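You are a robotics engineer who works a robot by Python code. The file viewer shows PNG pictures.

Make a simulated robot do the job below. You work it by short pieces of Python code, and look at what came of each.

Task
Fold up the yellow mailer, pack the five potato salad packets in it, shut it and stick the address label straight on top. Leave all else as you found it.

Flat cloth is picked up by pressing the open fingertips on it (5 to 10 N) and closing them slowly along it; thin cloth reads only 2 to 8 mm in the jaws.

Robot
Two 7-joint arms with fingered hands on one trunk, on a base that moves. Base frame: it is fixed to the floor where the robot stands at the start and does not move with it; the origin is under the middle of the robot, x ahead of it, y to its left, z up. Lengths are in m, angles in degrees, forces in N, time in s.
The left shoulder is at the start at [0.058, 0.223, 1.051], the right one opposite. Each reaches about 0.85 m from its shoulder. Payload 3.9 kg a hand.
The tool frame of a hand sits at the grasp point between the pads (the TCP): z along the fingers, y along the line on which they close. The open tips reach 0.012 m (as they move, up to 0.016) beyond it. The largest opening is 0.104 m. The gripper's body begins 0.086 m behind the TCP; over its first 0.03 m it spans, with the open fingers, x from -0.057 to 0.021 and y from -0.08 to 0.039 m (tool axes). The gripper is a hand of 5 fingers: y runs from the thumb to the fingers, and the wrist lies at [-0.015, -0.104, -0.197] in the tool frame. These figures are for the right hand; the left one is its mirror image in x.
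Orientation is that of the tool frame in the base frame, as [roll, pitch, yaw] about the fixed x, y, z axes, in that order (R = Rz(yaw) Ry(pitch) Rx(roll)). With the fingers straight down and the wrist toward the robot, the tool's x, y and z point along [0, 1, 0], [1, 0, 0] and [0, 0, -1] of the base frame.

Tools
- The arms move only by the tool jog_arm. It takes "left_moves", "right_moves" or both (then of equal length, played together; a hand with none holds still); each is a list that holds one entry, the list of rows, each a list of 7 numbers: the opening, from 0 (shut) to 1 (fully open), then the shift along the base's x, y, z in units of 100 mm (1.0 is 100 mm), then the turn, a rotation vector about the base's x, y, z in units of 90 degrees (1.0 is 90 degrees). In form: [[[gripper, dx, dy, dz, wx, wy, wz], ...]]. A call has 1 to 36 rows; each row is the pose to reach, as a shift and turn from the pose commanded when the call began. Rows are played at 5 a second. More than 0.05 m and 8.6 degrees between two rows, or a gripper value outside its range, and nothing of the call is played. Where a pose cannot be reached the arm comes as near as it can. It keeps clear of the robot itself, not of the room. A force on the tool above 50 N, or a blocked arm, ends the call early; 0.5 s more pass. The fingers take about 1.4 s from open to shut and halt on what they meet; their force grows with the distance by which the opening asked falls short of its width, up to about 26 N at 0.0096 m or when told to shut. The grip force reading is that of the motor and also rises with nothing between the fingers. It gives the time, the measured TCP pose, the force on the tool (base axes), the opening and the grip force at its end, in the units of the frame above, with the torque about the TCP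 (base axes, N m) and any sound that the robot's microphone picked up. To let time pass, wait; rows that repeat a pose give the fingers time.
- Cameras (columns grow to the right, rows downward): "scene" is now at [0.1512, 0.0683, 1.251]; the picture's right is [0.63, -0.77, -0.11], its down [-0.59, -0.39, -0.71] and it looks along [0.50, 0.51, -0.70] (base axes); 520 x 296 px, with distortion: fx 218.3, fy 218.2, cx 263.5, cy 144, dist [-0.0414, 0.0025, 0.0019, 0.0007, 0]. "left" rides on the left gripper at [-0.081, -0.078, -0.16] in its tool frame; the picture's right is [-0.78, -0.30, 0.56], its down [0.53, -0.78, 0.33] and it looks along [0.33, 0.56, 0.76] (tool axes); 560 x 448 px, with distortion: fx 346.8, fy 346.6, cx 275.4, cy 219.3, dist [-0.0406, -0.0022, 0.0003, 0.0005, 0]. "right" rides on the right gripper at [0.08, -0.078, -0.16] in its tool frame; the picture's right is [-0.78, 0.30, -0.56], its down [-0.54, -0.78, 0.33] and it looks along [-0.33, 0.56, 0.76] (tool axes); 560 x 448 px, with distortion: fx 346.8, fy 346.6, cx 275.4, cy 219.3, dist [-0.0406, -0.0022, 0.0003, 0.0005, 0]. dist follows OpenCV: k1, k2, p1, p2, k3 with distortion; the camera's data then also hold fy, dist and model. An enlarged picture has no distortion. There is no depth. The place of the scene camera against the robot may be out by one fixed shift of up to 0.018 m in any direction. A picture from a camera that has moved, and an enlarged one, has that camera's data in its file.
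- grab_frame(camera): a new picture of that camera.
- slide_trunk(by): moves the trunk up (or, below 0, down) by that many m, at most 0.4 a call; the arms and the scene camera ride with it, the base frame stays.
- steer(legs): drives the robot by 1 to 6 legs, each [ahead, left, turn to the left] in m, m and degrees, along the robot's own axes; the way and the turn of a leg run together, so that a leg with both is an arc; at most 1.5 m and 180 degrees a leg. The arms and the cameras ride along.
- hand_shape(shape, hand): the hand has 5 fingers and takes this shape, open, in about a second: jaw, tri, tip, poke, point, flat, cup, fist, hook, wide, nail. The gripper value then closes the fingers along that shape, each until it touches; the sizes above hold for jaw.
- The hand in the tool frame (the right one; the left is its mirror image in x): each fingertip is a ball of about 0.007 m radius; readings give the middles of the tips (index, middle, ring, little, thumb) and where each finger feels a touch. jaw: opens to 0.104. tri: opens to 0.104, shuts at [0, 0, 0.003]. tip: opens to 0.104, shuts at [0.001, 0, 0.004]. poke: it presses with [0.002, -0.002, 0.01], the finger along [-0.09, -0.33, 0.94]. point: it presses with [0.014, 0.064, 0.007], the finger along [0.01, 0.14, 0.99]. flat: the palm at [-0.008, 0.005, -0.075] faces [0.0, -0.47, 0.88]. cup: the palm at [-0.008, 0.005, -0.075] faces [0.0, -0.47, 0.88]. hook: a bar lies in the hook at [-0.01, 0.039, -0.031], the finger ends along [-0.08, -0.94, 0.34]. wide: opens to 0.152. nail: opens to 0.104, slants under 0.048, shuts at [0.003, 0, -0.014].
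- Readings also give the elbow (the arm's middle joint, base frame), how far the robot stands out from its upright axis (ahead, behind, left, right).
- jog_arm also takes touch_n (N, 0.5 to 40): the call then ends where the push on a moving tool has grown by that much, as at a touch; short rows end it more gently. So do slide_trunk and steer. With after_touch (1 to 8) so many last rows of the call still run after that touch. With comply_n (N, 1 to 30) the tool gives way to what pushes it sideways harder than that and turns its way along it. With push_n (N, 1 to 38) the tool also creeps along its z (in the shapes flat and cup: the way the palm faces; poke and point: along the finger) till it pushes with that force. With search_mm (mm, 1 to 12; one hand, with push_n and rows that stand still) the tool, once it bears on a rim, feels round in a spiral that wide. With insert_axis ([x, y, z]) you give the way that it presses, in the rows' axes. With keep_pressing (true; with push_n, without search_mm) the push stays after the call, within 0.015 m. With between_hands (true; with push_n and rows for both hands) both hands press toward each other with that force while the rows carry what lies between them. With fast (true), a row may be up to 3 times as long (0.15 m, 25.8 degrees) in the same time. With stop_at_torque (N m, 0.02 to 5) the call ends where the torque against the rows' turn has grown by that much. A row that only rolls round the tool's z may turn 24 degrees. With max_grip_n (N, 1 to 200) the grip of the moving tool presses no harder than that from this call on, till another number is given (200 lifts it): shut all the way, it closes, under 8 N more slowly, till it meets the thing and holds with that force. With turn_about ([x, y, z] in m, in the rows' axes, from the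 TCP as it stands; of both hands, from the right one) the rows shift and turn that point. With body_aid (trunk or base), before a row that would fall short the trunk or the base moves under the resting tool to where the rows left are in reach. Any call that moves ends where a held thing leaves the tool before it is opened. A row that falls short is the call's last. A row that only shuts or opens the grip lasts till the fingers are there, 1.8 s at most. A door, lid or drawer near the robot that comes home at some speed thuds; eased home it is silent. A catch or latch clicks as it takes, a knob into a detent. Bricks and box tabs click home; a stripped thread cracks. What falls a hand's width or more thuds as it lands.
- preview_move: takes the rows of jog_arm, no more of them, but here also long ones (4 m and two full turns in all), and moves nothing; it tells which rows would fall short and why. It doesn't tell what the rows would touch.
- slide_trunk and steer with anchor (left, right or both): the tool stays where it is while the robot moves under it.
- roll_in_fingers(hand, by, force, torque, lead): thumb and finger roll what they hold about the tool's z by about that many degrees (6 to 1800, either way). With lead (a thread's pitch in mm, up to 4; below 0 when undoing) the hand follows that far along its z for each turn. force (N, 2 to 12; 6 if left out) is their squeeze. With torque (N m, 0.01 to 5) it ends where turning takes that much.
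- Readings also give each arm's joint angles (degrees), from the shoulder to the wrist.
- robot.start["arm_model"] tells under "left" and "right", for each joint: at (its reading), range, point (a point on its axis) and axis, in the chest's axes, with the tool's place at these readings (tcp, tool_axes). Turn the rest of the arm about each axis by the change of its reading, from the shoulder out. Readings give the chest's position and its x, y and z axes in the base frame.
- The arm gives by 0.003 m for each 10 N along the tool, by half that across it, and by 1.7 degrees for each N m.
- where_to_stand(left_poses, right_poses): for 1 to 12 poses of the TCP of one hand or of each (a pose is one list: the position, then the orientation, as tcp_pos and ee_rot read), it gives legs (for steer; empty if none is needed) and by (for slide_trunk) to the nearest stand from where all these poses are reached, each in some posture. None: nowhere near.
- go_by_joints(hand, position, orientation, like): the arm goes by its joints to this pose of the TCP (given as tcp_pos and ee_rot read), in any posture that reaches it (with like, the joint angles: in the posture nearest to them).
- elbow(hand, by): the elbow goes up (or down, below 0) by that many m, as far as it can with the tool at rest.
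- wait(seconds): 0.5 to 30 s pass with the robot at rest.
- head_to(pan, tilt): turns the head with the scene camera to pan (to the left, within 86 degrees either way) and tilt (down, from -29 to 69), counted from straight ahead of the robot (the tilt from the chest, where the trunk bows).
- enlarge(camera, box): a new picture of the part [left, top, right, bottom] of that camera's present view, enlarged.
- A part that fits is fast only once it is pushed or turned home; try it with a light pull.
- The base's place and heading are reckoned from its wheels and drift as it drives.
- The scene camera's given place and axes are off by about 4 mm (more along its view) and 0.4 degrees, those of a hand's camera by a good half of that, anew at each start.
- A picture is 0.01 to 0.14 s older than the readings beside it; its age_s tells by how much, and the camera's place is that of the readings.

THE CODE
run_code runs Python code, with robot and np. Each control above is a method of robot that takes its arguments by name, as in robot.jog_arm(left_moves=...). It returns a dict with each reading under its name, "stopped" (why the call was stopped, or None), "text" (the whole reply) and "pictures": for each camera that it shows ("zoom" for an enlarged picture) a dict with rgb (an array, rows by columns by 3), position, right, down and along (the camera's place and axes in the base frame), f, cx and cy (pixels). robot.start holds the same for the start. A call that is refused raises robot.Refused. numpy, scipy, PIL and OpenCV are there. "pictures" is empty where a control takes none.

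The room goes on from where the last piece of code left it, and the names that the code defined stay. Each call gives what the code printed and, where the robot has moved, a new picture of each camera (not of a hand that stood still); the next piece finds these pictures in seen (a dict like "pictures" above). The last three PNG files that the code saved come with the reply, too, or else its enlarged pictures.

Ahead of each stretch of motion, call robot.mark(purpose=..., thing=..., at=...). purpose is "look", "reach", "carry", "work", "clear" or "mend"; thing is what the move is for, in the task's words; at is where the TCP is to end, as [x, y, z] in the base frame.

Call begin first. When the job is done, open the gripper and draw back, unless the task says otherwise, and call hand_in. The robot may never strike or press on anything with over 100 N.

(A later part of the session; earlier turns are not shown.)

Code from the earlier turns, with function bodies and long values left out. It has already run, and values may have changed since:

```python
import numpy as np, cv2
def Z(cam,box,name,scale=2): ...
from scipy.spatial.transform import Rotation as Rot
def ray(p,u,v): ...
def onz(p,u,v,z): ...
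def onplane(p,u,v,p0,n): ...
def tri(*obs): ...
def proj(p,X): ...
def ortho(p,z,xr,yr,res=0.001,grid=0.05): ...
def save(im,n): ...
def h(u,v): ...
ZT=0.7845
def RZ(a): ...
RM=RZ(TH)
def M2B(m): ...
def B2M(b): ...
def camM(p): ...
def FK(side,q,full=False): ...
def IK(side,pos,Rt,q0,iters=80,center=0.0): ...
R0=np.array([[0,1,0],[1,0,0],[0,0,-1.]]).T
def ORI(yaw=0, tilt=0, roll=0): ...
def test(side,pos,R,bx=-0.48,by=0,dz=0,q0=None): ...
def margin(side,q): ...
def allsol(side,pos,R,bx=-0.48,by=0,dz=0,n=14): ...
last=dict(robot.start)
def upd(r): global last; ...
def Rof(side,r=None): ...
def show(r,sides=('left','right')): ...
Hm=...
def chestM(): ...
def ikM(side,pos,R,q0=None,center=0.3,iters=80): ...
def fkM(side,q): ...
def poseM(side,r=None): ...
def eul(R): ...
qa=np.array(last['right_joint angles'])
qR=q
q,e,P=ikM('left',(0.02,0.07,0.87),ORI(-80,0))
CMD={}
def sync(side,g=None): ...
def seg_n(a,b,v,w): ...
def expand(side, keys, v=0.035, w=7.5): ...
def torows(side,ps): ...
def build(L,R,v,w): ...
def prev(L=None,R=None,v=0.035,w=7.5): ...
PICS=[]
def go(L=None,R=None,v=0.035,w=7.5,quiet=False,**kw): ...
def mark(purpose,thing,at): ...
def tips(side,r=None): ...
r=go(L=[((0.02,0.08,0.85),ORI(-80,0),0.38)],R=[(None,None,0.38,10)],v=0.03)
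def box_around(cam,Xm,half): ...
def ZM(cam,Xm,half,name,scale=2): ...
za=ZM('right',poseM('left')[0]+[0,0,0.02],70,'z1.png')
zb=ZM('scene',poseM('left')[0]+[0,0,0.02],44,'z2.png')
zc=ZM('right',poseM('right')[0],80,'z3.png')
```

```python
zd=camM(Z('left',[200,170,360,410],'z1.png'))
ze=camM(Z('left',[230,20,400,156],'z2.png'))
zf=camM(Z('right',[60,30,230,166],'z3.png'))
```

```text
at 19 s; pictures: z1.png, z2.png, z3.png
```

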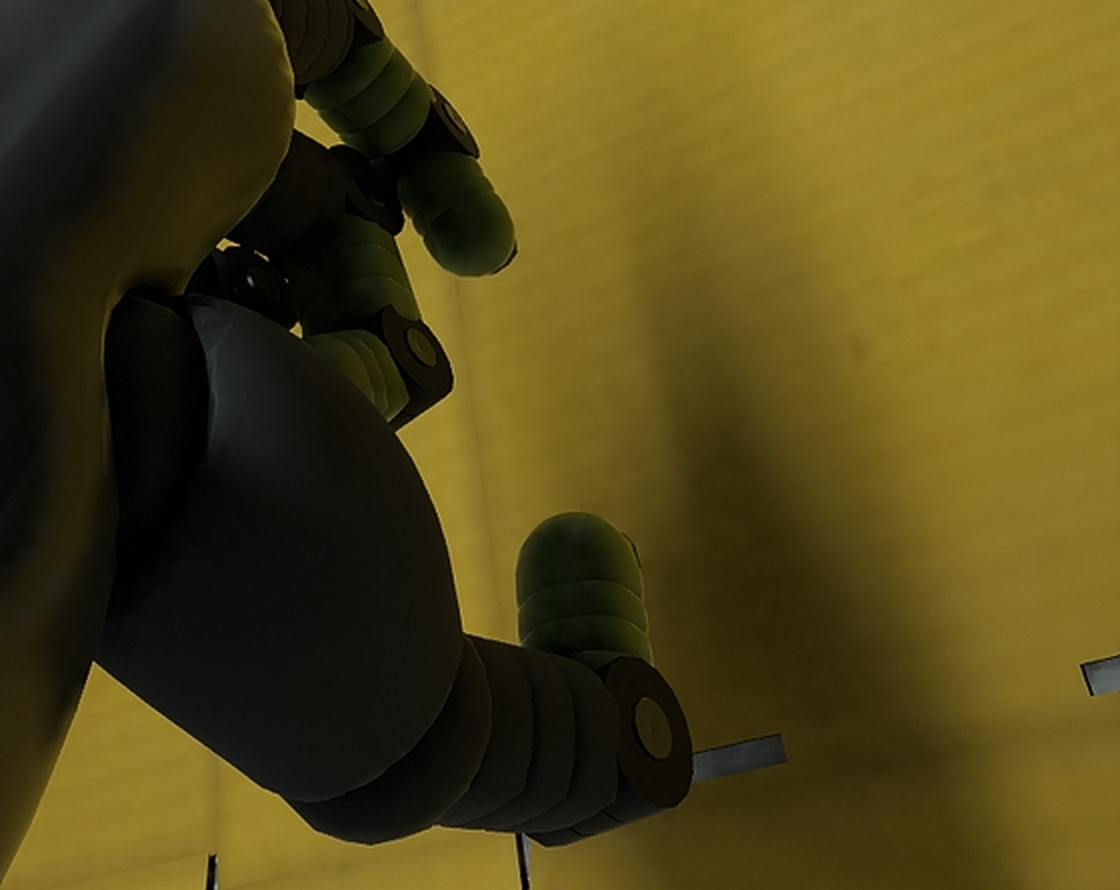

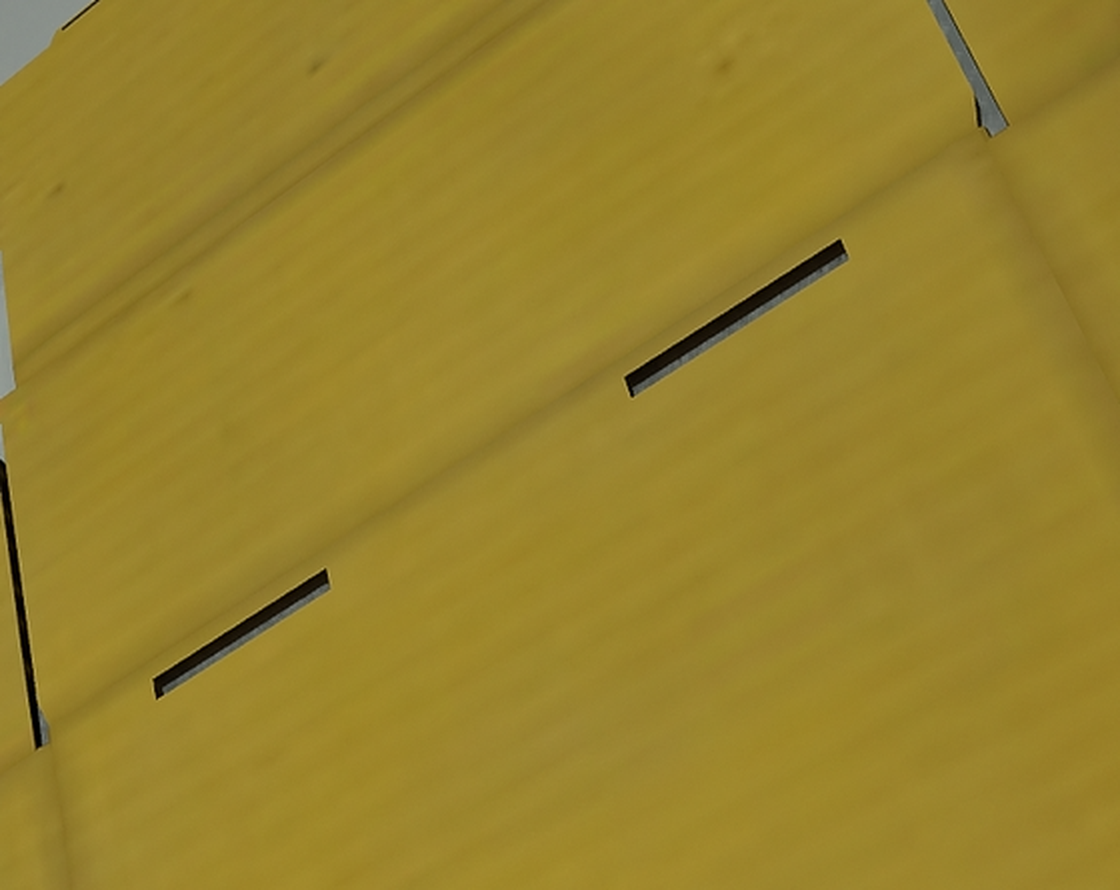

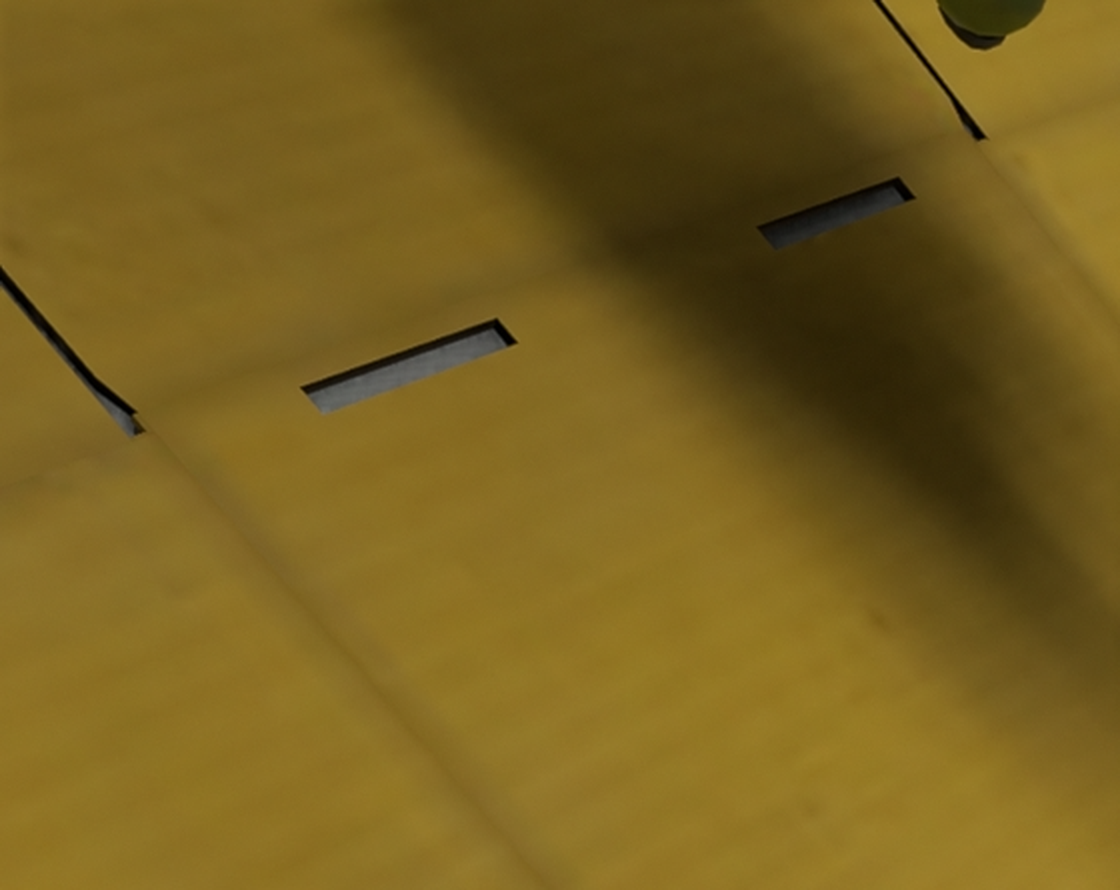

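```python
def T2(*obs):
    x,e=tri(*[(p,*h(u,v)) for p,u,v in obs]);return x,e
print('RF slot back-outer',T2((ze,625,378),(zc,764,371)))
print('RF slot back-inner',T2((ze,632,397),(zc,748,348)))
print('RF slot front-outer',T2((ze,841,239),(zc,642,526)))
print('RF slot front-inner',T2((ze,848,258),(zc,623,502)))
print('LF slot back-outer',T2((zd,1091,696),(zf,497,319)))
print('LF slot back-inner',T2((zd,1081,663),(zf,517,343)))
print('LB slot front-outer',T2((zd,788,763),(zf,757,227)))
for n,u,v in[('LB back-outer',361,412),('LB back-inner',378,413),('LB front-inner',364,509),('LB front-outer',347,508)]: print(n,onz(zb,*h(u,v),ZT).round(4))
for n,u,v in[('LB back-outer',899,178),('LB back-inner',915,198),('LB front-inner',776,249),('LB front-outer',757,227)]: print(n,onz(zf,*h(u,v),ZT).round(4))
pl,Rl=poseM('left')
def tl(x): return ((x[0]-pl)@Rl).round(4),x[1]
print('thumb IP cap',tl(T2((zd,652,728),(za,190,3))))
print('thumb tip',tl(T2((zd,580,572),(za,352,190))))
print('index tip',tl(T2((zd,468,230),(za,714,565))))
print('index DIP cap',tl(T2((zd,455,120),(za,817,676))))
print('index PIP cap',tl(T2((zd,364,5),(za,998,631))))
print('middle DIP cap',tl(T2((zd,421,347),(za,653,290))))
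print('thumb nail',tl(T2((zd,628,536),(za,372,268))))
print('index nail',tl(T2((zd,516,245),(za,657,602))))
for n,u,v in [('thumbIP',285,372),('thumb tip',378,356),('index tip',600,333),('DIP',662,329),('PIP',708,269),('middle DIP',493,287)]:
    o,d=ray(zb,*h(u,v)); print(n,((o-pl)@Rl).round(4),(d@Rl).round(4))
```

```text
RF slot back-outer (array([-0.02808452, -0.11799003,  0.78855524]), [0.0001, 0.0001])
RF slot back-inner (array([-0.02805663, -0.11370398,  0.78882277]), [0.0001, 0.0001])
RF slot front-outer (array([-0.06144983, -0.11757026,  0.78911533]), [0.0002, 0.0002])
RF slot front-inner (array([-0.06134332, -0.11330128,  0.7892986 ]), [0.0001, 0.0001])
LF slot back-outer (array([-0.02732253,  0.12644397,  0.78672598]), [0.0004, 0.0004])
LF slot back-inner (array([-0.02773879,  0.12171852,  0.78740647]), [0.0004, 0.0004])
LB slot front-outer (array([0.02482536, 0.12656613, 0.78685714]), [0.0004, 0.0004])
LB back-outer [0.0501 0.1335 0.7845]
LB back-inner [0.0498 0.1287 0.7845]
LB front-inner [0.0164 0.1286 0.7845]
LB front-outer [0.0167 0.1333 0.7845]
LB back-outer [0.061  0.1276 0.7845]
LB back-inner [0.061  0.1234 0.7845]
LB front-inner [0.0277 0.1232 0.7845]
LB front-outer [0.0275 0.1277 0.7845]
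thumb IP cap (array([-0.0078, -0.0499, -0.0221]), [0.0003, 0.0003])
thumb tip (array([-0.0028, -0.0282, -0.0172]), [0.0, 0.0])
index tip (array([-0.0038,  0.0257, -0.0187]), [0.0002, 0.0002])
index DIP cap (array([-0.0094,  0.0422, -0.0223]), [0.0, 0.0])
index PIP cap (array([-0.0116,  0.0529, -0.0436]), [0.0008, 0.0008])
middle DIP cap (array([ 0.0002,  0.003 , -0.0342]), [0.0001, 0.0001])
thumb nail (array([-0.0067, -0.0233, -0.0125]), [0.0025, 0.0025])
index nail (array([-0.007 ,  0.0235, -0.0117]), [0.0, 0.0])
thumbIP [-0.4247  0.0047 -0.4998] [ 0.6469 -0.1003  0.756 ]
thumb tip [-0.4247  0.0047 -0.4998] [ 0.65   -0.0649  0.7571]
index tip [-0.4247  0.0047 -0.4998] [0.6498 0.0206 0.7599]
DIP [-0.4247  0.0047 -0.4998] [0.6481 0.0446 0.7602]
PIP [-0.4247  0.0047 -0.4998] [0.6632 0.0653 0.7456]
middle DIP [-0.4247  0.0047 -0.4998] [ 0.667  -0.018   0.7449]
at 19 s; pictures: none, as the robot has not moved
```

```python
mark('reach','bottom panel of the yellow mailer',(0.025,0.06,0.793))
r=go(L=[((0.025,0.06,0.806),ORI(-80,0),0.8,4)])
print(r['left_fingertips'],tips('left').round(4))
r=go(L=[((0.025,0.06,0.785),None,None,7)],touch_n=4)
print(r['left_fingertips'],tips('left').round(4))
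```

```text
t 20.5 stopped None
left M [0.0264 0.0593 0.8071] F [0.5 1.1 0.2] open 0.0845 grip 0.1 q [56.7, 23.0, -55.1, 73.4, 78.9, -69.1, -45.9]
  > left joints allow a turn about the tool's z of: [60.0, -140.0]
[[0.0001, 0.0494, 0.0043], [0.0086, -0.0049, -0.0467], [0.0247, -0.0066, -0.0562], [0.0369, -0.008, -0.0619], [-0.0021, -0.0486, 0.0026]] [[0.035  0.0107 0.8028]
 [0.0342 0.0656 0.8538]
 [0.0498 0.0701 0.8632]
 [0.0616 0.0736 0.8689]
 [0.0159 0.1068 0.8045]]
t 22.5 stopped stopped in row 7 (left hand): the force on the tool changed by as much as was asked; the commanded pose now lies on the row's line, as far along as the tool got
left M [0.0273 0.058  0.7954] F [0.  0.3 3.7] open 0.0808 grip 5.8 q [55.8, 22.3, -55.2, 71.8, 78.5, -67.9, -47.3]
  > left_touch: [[-0.0031, 0.0479, 0.0125], -, -, -, [-0.0035, -0.049, 0.0126]]
  > left joints allow a turn about the tool's z of: [60.0, -150.0]
  > stopped in row 7 (left hand): the force on the tool changed by as much as was asked; the commanded pose now lies on the row's line, as far along as the tool got
[[-0.0007, 0.0426, 0.0041], [0.0095, -0.0032, -0.0512], [0.0254, -0.0067, -0.0592], [0.0358, -0.0081, -0.0649], [0.0005, -0.0428, 0.0041]] [[0.0339 0.0159 0.7914]
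 [0.0361 0.0629 0.8466]
 [0.0512 0.0691 0.8545]
 [0.0612 0.0723 0.8602]
 [0.0203 0.1003 0.7912]]
at 22 s; pictures: scene, left
```

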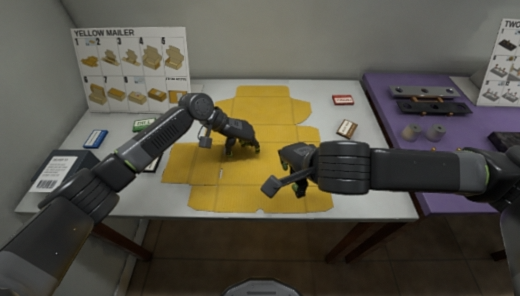

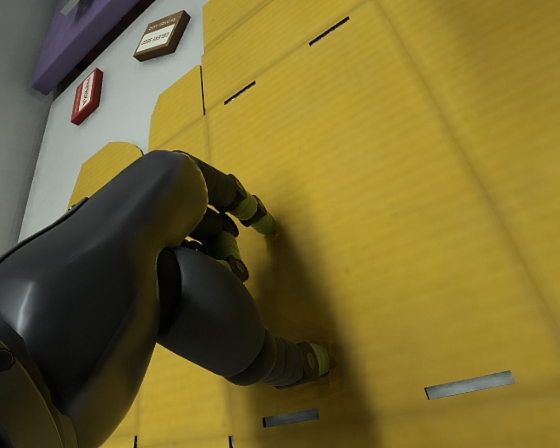

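```python
ZT=0.783
mark('work','hold the yellow mailer down',(0.027,0.058,0.794))
r=go(L=[(None,None,None,5)],push_n=9,keep_pressing=True)
zr=camM(Z('right',[60,230,330,446],'z1.png'))
pr=camM(robot.grab_frame(camera='right')['pictures']['right'])
save(ortho(pr,ZT,(-0.2,0.1),(-0.24,0.14),0.0004,0.02),'z2.png')
```

```text
t 24.0 stopped None
left M [0.0271 0.0564 0.7949] F [-0.2 -3.7  8.9] open 0.0794 grip 0.4 q [55.9, 22.0, -55.4, 71.6, 78.2, -67.9, -47.2]
  > left_mean force: [1.23, -1.93, 7.24]
  > left_still pressing with: 9
  > left_touch: [-, -, -, -, [-0.0043, -0.05, 0.0107]]
  > right_mean force: [-0.02, 0.14, 0.08]
  > left joints allow a turn about the tool's z of: [60.0, -150.0]
at 24 s; pictures: scene, z1.png, z2.png
```

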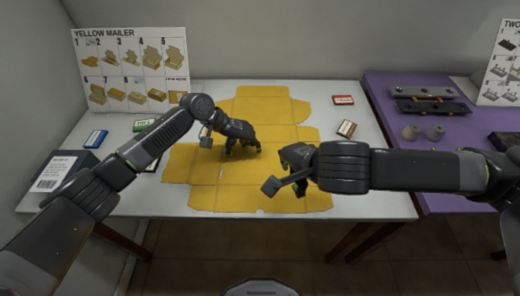

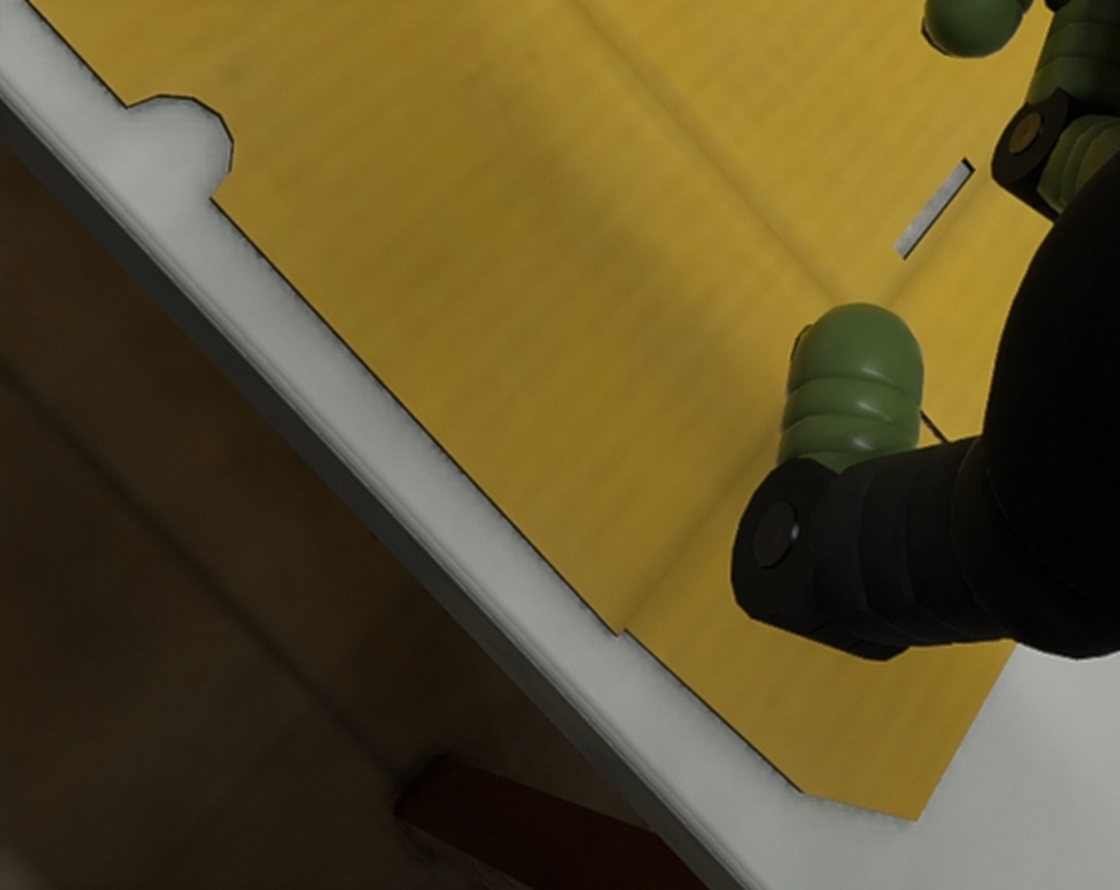

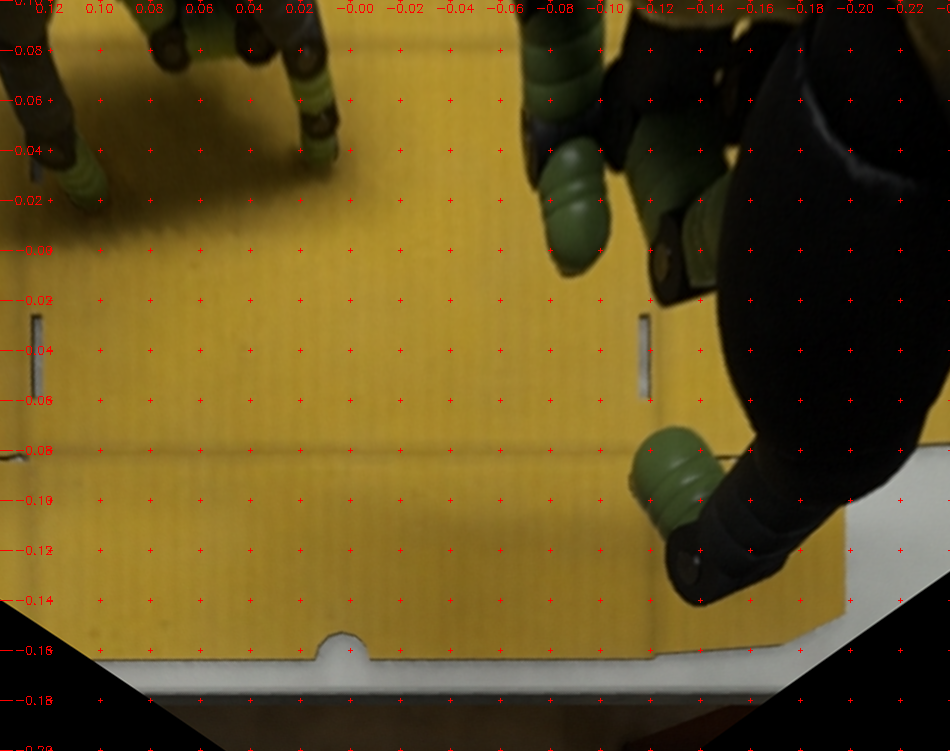

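```python
def tcp_for(pt,R,off): return np.array(pt,float)-R@np.array(off,float)
NAIL_T=np.array([0.002,-0.0208,-0.0085])
Rf=ORI(0,9)
a=tcp_for((-0.169,-0.07,0.790),Rf,NAIL_T);b=tcp_for((-0.169,-0.07,0.776),Rf,NAIL_T)
prev(R=[(a,Rf,0.38)],v=0.03)
mark('reach','front wall of the yellow mailer',b+[0,0,0.004])
r=go(R=[(a+[0,0,0.01],Rf,0.38,5),(a,None,None,2)])
r=go(R=[(b,None,None,7)],touch_n=1.5)
print(r['right_fingertips'],tips('right').round(4))
zr=ZM('right',tips('right')[4],50,'z1.png')
zl=ZM('left',tips('right')[4],50,'z2.png')
```

```text
4 rows: every row is in reach
right fingertips at the last pose, as now bent (base frame): [[0.55, 0.106, 0.804], [0.522, 0.081, 0.831], [0.525, 0.065, 0.839], [0.528, 0.053, 0.844], [0.5, 0.083, 0.796]]
t 25.1 stopped stopped in row 3 (left hand): the held thing left the tool; the commanded pose is now the measured one
right M [-0.1323 -0.073   0.876 ] F [ 0.1  0.5 -0.1] open 0.0403 grip 0.0 q [66.7, 40.2, -84.0, 135.2, 30.0, -87.2, 76.5]
  > left_still pressing with: 9
  > left_touch: [[-0.0034, 0.0542, 0.0098], -, -, -, [-0.0017, -0.0548, 0.011]]
  > right joints allow a turn about the tool's z of: [80.0, -250.0]
  > stopped in row 3 (left hand): the held thing left the tool; the commanded pose is now the measured one
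t 30.0 stopped stopped in row 7 (right hand): the force on the tool changed by as much as was asked; the commanded pose now lies on the row's line, as far along as the tool got
right M [-0.1466 -0.0731  0.7757] F [-0.1 -0.9  2. ] open 0.0403 grip 0.1 q [55.3, 39.8, -92.3, 127.5, 12.6, -78.1, 79.4]
  > left_still pressing with: 9
  > left_touch: [[-0.0038, 0.052, 0.0105], -, -, -, [-0.0028, -0.0551, 0.0093]]
  > right_touch: [[0.0051, 0.0226, -0.006], -, -, -, -]
  > right joints allow a turn about the tool's z of: [90.0, -60.0]
  > stopped in row 7 (right hand): the force on the tool changed by as much as was asked; the commanded pose now lies on the row's line, as far along as the tool got
[[0.0021, 0.0275, -0.0144], [-0.0087, -0.0034, -0.0472], [-0.0261, -0.0074, -0.0551], [-0.0373, -0.0078, -0.0614], [0.002, -0.0281, -0.0155]] [[-0.1212 -0.0639  0.7911]
 [-0.1493 -0.0827  0.8228]
 [-0.1489 -0.1006  0.8306]
 [-0.1465 -0.1115  0.8369]
 [-0.1748 -0.0787  0.7901]]
at 30 s; pictures: scene, right, z1.png, z2.png
```

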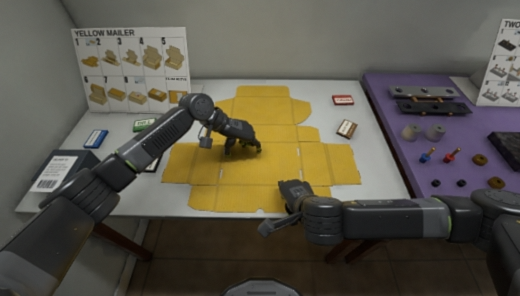

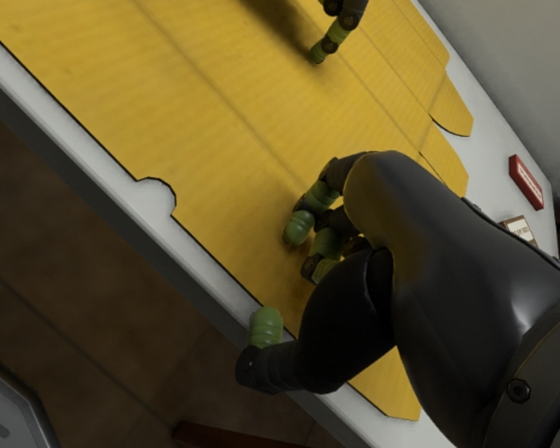

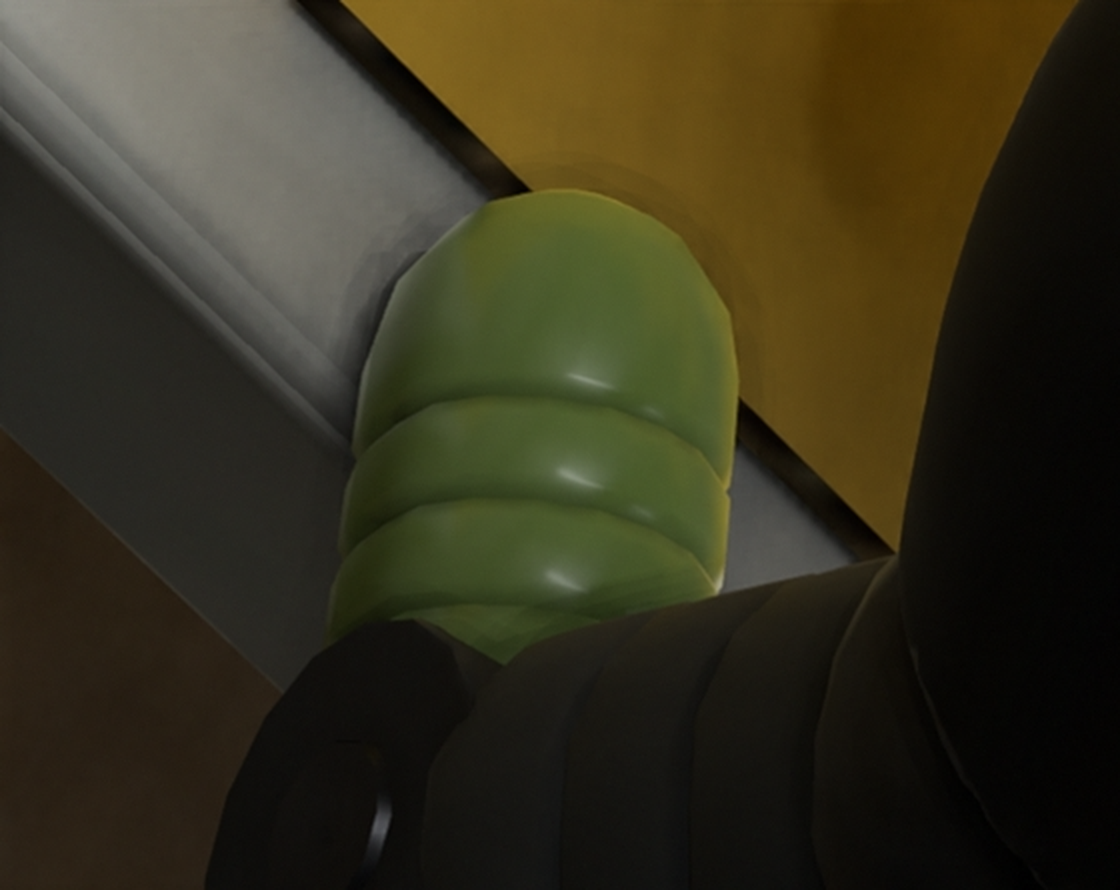

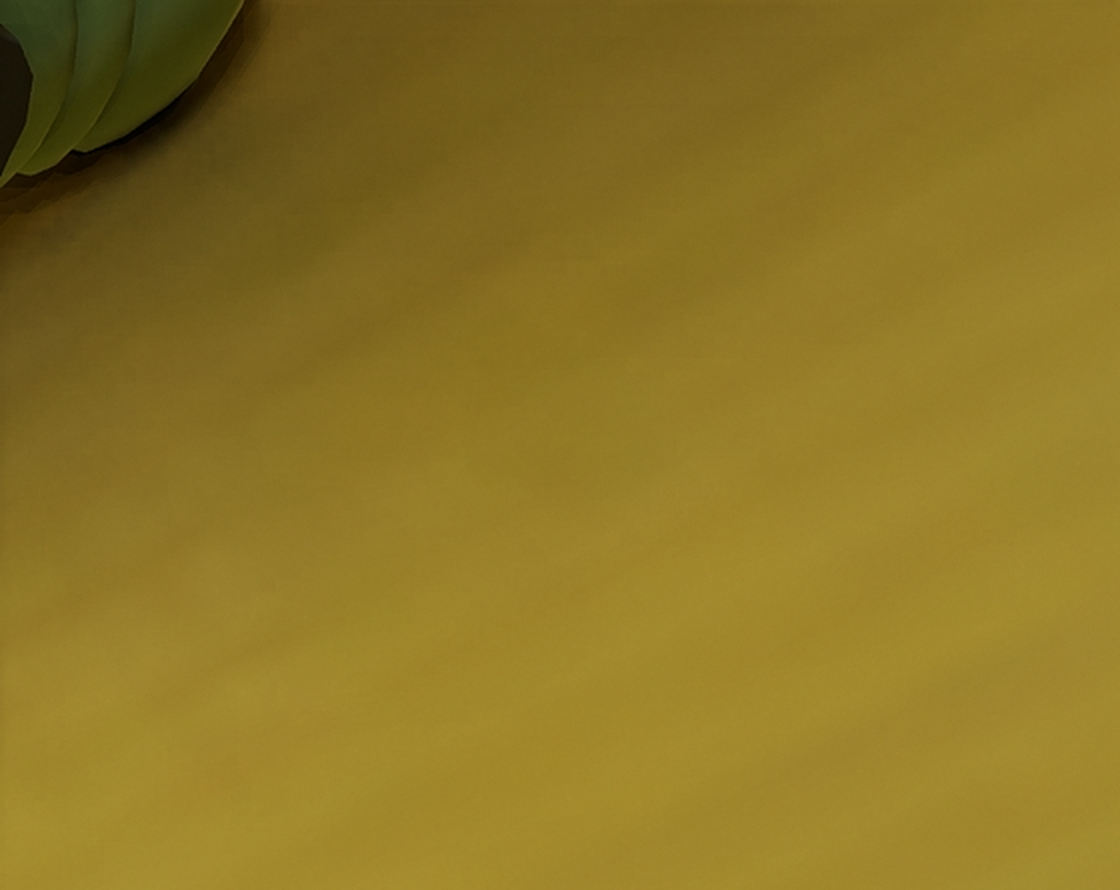

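```python
def ypr(R):
    Q=R@R0.T; e=Rot.from_matrix(Q).as_euler('yxz',degrees=True); return round(e[2],1),round(-e[0],1),round(e[1],1)
print(ypr(poseM('right')[1]),poseM('left')[0],last['left_fingertips'],last['left_opening'],last['left_contact_force'])
a=tcp_for((-0.169,-0.075,0.785),Rf,NAIL_T);b=tcp_for((-0.169,-0.075,0.776),Rf,NAIL_T)
r=go(R=[(a,Rf,0.38,3)])
if not r['stopped']:
    r=go(R=[(b,Rf,None,5)],touch_n=1.5)
print(r['right_fingertips'],tips('right').round(4),ypr(poseM('right')[1]))
print(poseM('left')[0],last['left_fingertips'],last['left_opening'],last['left_contact_force'])
zr=ZM('right',tips('right')[4],50,'z1.png')
```

```text
(np.float64(15.3), np.float64(2.2), np.float64(-0.2)) [0.027285   0.05855577 0.793     ] [[-0.0004, 0.0481, 0.0034], [0.009, -0.0045, -0.0467], [0.0246, -0.007, -0.0538], [0.0361, -0.008, -0.061], [-0.0002, -0.0488, 0.0033]] 0.0791 [-1.1, 0.5, 8.6]
  off right [-0.0004  0.0026  0.    ] 0.5
t 31.3 stopped None
right M [-0.1475 -0.0744  0.7799] F [0.1 0.4 0.2] open 0.0398 grip 0.0 q [48.9, 34.8, -91.4, 128.4, -0.3, -94.0, 91.4]
  > left_still pressing with: 9
  > left_touch: [[-0.0033, 0.0526, 0.0112], -, -, -, [-0.0027, -0.0539, 0.0098]]
  > right joints allow a turn about the tool's z of: [30.0, -90.0]
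t 32.5 stopped stopped in row 3 (right hand): the force on the tool changed by as much as was asked; the commanded pose now lies on the row's line, as far along as the tool got
right M [-0.1481 -0.0746  0.7764] F [-0.  -0.3  0.9] open 0.0398 grip 0.0 q [48.8, 34.8, -91.4, 128.2, -0.4, -93.7, 91.2]
  > left_still pressing with: 9
  > left_touch: [[-0.0034, 0.0536, 0.0103], -, -, -, [-0.003, -0.0555, 0.0109]]
  > right_touch: [-, -, -, -, [-0.0018, -0.0289, -0.0069]]
  > right joints allow a turn about the tool's z of: [30.0, -90.0]
  > stopped in row 3 (right hand): the force on the tool changed by as much as was asked; the commanded pose now lies on the row's line, as far along as the tool got
[[0.0006, 0.0268, -0.0133], [-0.0087, -0.0034, -0.0472], [-0.0261, -0.0074, -0.0551], [-0.0373, -0.0078, -0.0614], [0.002, -0.0281, -0.0155]] [[-0.1235 -0.0739  0.7935]
 [-0.1584 -0.0832  0.8226]
 [-0.1635 -0.1006  0.8298]
 [-0.1648 -0.1118  0.836 ]
 [-0.1781 -0.0726  0.7876]] (np.float64(0.1), np.float64(8.5), np.float64(-0.1))
[0.02792839 0.05781008 0.7937    ] [[-0.0004, 0.0488, 0.003], [0.009, -0.0045, -0.0467], [0.0246, -0.007, -0.0538], [0.0361, -0.008, -0.061], [-0.0004, -0.0501, 0.0031]] 0.0814 [1.4, 0.1, 8.6]
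at 32 s; pictures: scene, right, z1.png
```

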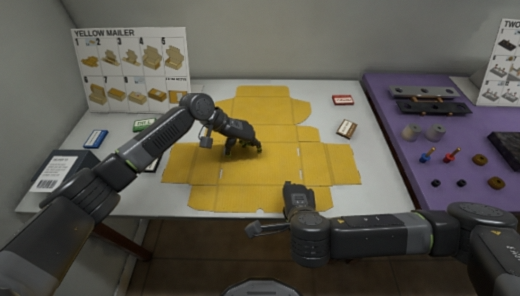

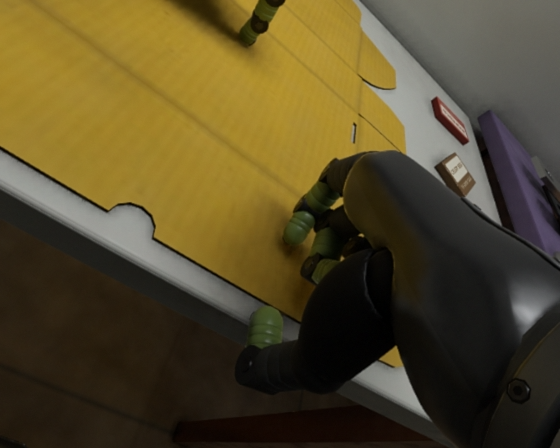

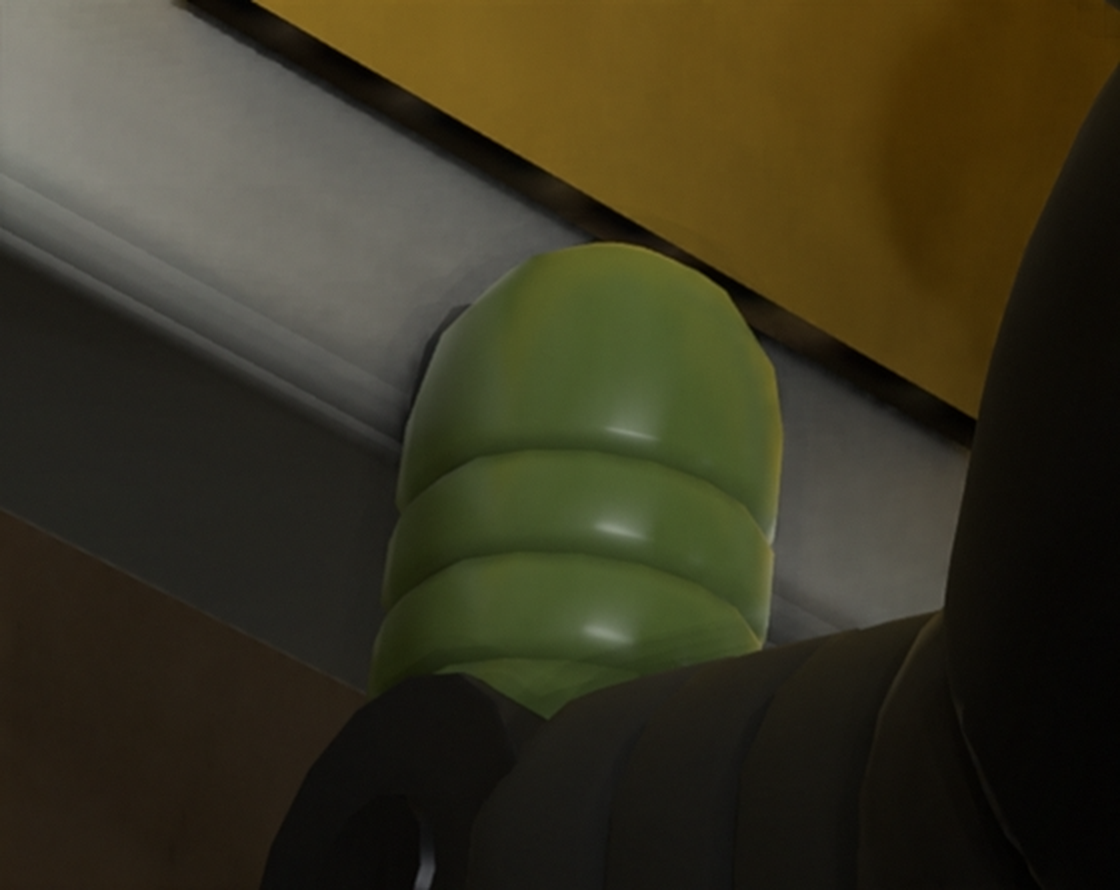

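```python
def touches(side,r=None):
    r=r or last;p,R=poseM(side,r)
    import re
    for l in r['text'].split('\n'):
        if l.startswith(side+'_touch'):
            t=eval(l.split(':',1)[1].strip().replace('-,','None,').replace('-]','None]'))
            return [None if x is None else (R@np.array(x)+p).round(4).tolist() for x in t]
mark('work','fold up the front wall of the yellow mailer',(-0.136,-0.075,0.776))
p=CMD['right'][0]
r=go(R=[(p+[0.013,0,0],Rf,None,7)],touch_n=3)
print(r['right_fingertips'][4],tips('right')[4].round(4),touches('right'))
zr=ZM('right',tips('right')[4],50,'z1.png')
```

```text
t 34.2 stopped stopped in row 6 (right hand): the force on the tool changed by as much as was asked; the commanded pose now lies on the row's line, as far along as the tool got
right M [-0.1406 -0.076   0.7766] F [-0.2  0.9  1.2] open 0.0398 grip 0.1 q [48.9, 35.0, -90.8, 127.4, -0.3, -92.7, 90.8]
  > left_still pressing with: 9
  > left_touch: [[-0.0033, 0.0541, 0.0095], -, -, -, [-0.0027, -0.055, 0.0104]]
  > right_touch: [-, -, -, -, [-0.003, -0.0297, -0.0078]]
  > right joints allow a turn about the tool's z of: [30.0, -90.0]
  > stopped in row 6 (right hand): the force on the tool changed by as much as was asked; the commanded pose now lies on the row's line, as far along as the tool got
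[0.002, -0.0281, -0.0155] [-0.1708 -0.0739  0.7876] [None, None, None, None, [-0.1712, -0.0789, 0.7798]]
at 34 s; pictures: scene, right, z1.png
```

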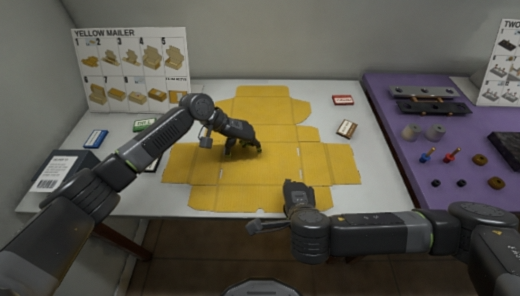

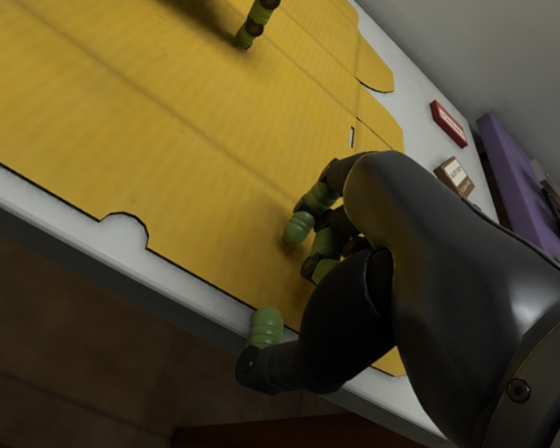

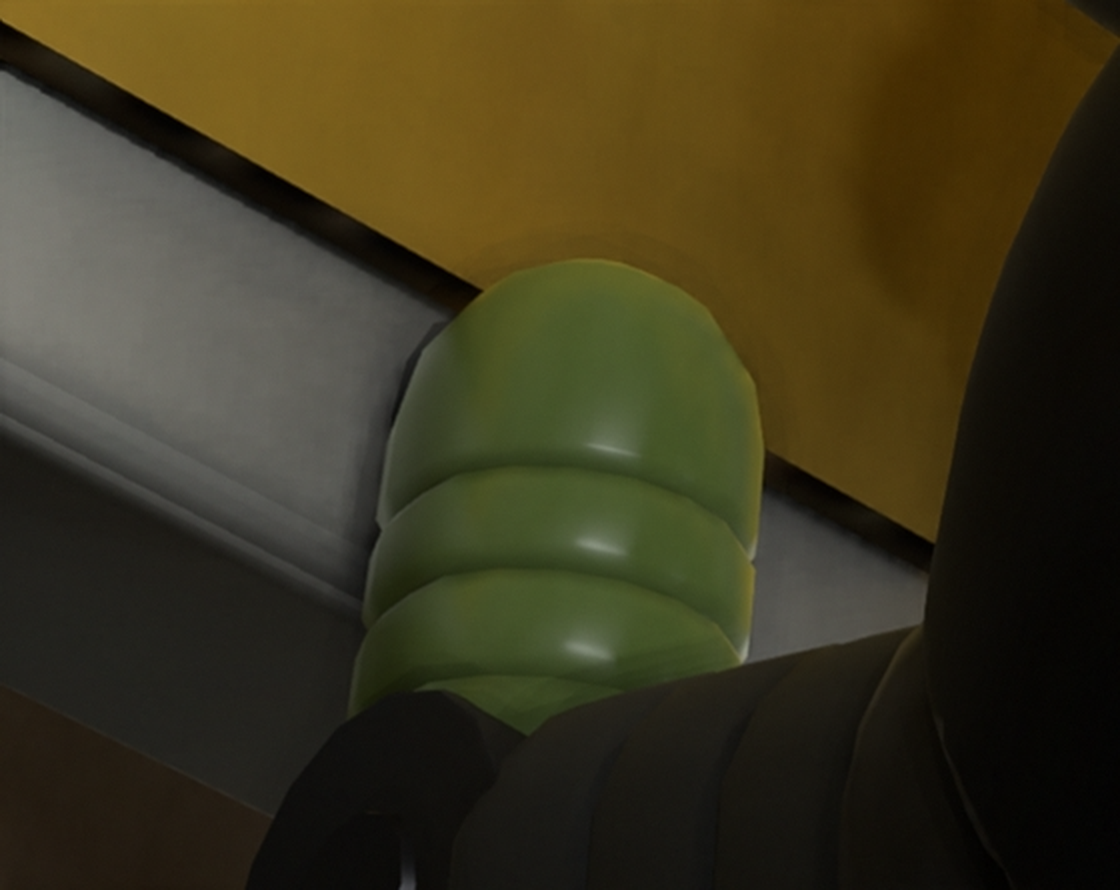

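```python
p=CMD['right'][0]
r=go(R=[(p+[0.004,0,0],Rf,None,3),(None,None,None,1)])
print(r['right_fingertips'][4],tips('right')[4].round(4),touches('right'),last['left_contact_force'],poseM('left')[0])
zr=ZM('right',tips('right')[4],50,'z1.png')
if not r['stopped']:
    r=go(R=[(p+[0.005,0,0.004],Rf,None,2),(p+[0.0065,0,0.012],Rf,None,2)])
    print(r['right_fingertips'][4],tips('right')[4].round(4),touches('right'))
    zr=ZM('right',tips('right')[4],50,'z2.png')
```

```text
off right [-0.0014  0.0003  0.0026] 0.3
t 35.6 stopped None
right M [-0.1381 -0.0756  0.7792] F [-5.2 -0.7  1.5] open 0.0398 grip 0.1 q [49.0, 35.0, -90.7, 127.2, -0.3, -92.4, 90.6]
  > left_still pressing with: 9
  > left_touch: [[-0.0026, 0.053, 0.011], -, -, -, [-0.0029, -0.0555, 0.01]]
  > right_touch: [-, -, -, -, [-0.0028, -0.0246, -0.0074]]
  > right joints allow a turn about the tool's z of: [30.0, -90.0]
[0.0008, -0.028, -0.0156] [-0.1682 -0.075   0.7902] [None, None, None, None, [-0.1635, -0.0785, 0.7826]] [1.7, -0.4, 8.9] [0.02806662 0.05763432 0.7938    ]
t 36.9 stopped None
right M [-0.1352 -0.0751  0.7877] F [-0.6  0.7 -0.6] open 0.0381 grip 0.1 q [49.8, 34.9, -89.5, 128.2, 0.9, -93.5, 89.8]
  > left_still pressing with: 9
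  > left_touch: [[-0.0027, 0.0547, 0.01], -, -, -, [-0.0027, -0.0563, 0.0103]]
  > right joints allow a turn about the tool's z of: [30.0, -90.0]
[0.0018, -0.0271, -0.0162] [-0.1645 -0.0734  0.7994] None
at 37 s; pictures: scene, right, left, z1.png, z2.png
```

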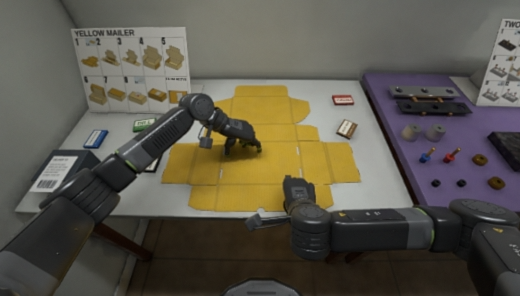

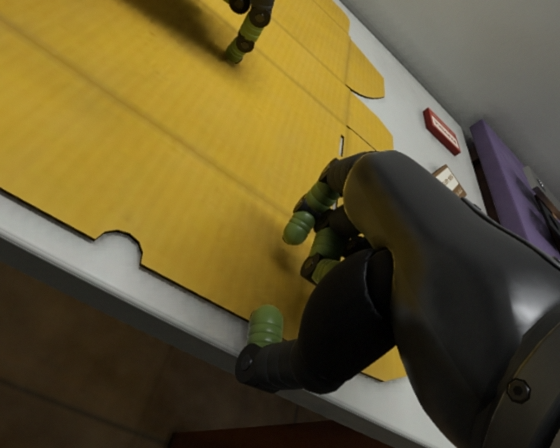

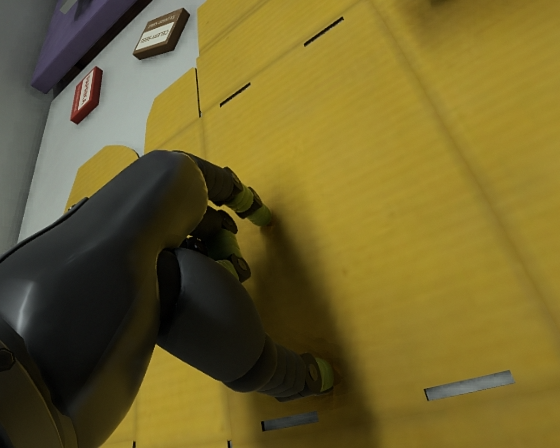

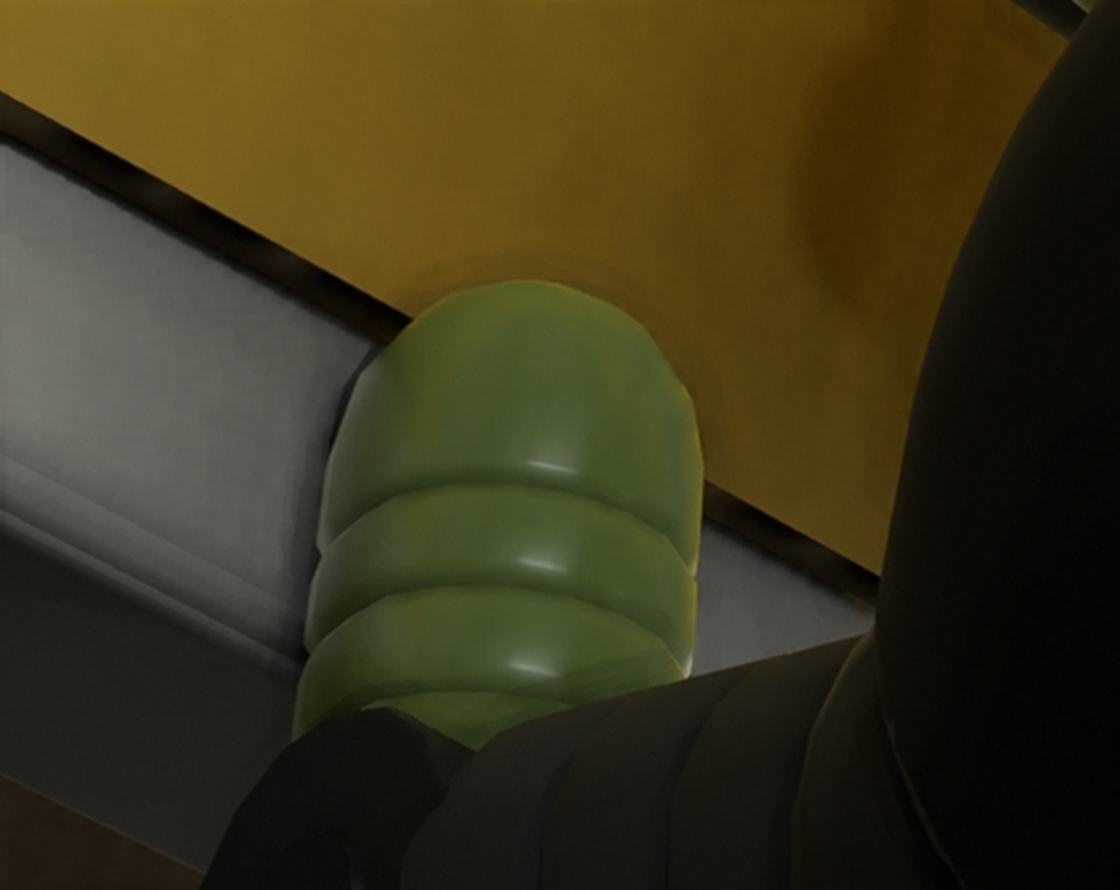

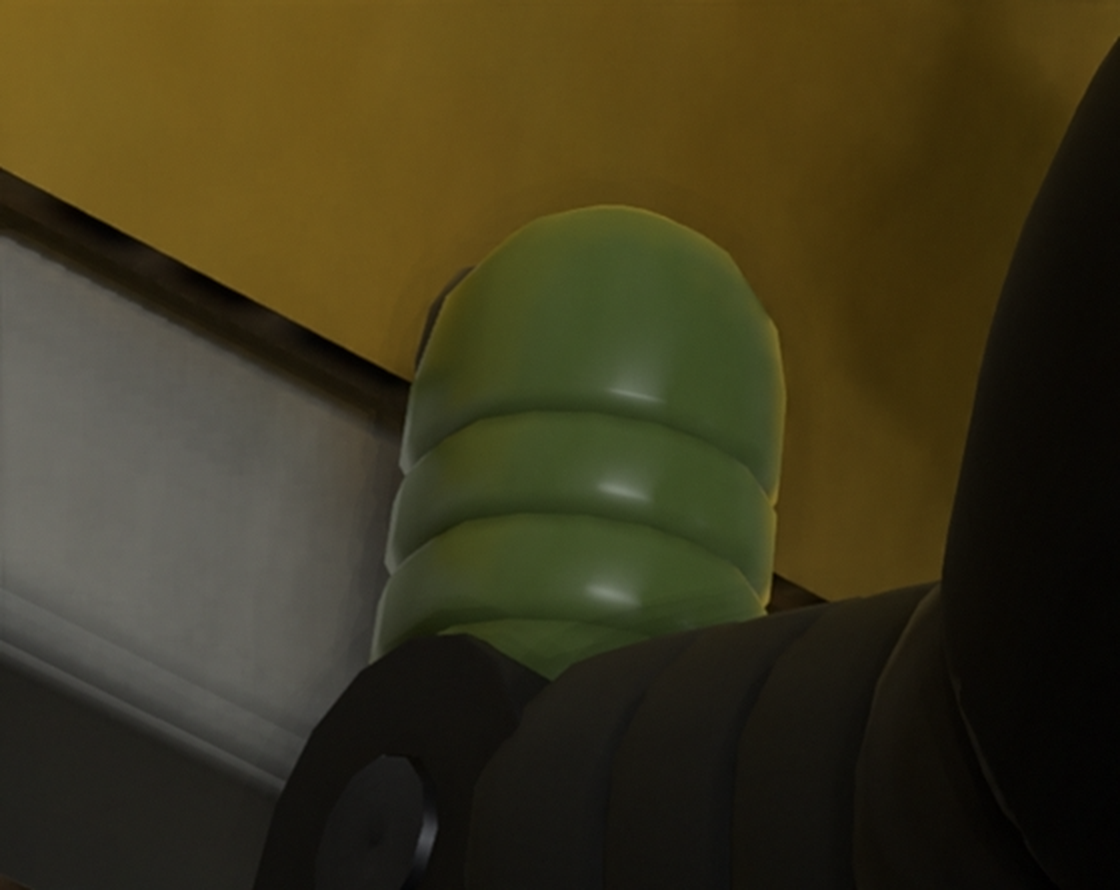

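```python
zr=camM(Z('right',[70,200,190,296],'z1.png'))
old=camM(PICS[-3]['right']) if 'right' in PICS[-3] else None
pr=camM(robot.grab_frame(camera='right')['pictures']['right'])
save(ortho(pr,ZT,(-0.2,0.0),(-0.2,0.1),0.0003,0.02),'z2.png')
save(ortho(old,ZT,(-0.2,0.0),(-0.2,0.1),0.0003,0.02),'z3.png')
print(pr['position'])
```

```text
Traceback (most recent call last):
  File "code27", line 6, in <module>
    save(ortho(old,ZT,(-0.2,0.0),(-0.2,0.1),0.0003,0.02),'z3.png')
         ~~~~~^^^^^^^^^^^^^^^^^^^^^^^^^^^^^^^^^^^^^^^^^^
  File "code4", line 33, in ortho
    uv=proj(p,np.stack([XX.ravel(),YY.ravel(),np.full(XX.size,z)],1)).astype(np.float32)
       ~~~~^^^^^^^^^^^^^^^^^^^^^^^^^^^^^^^^^^^^^^^^^^^^^^^^^^^^^^^^^^
  File "code4", line 22, in proj
    X=np.atleast_2d(np.array(X,float))-p['position']
                                       ~^^^^^^^^^^^^
TypeError: 'NoneType' object is not subscriptable
at 37 s; pictures: z1.png, z2.png
```

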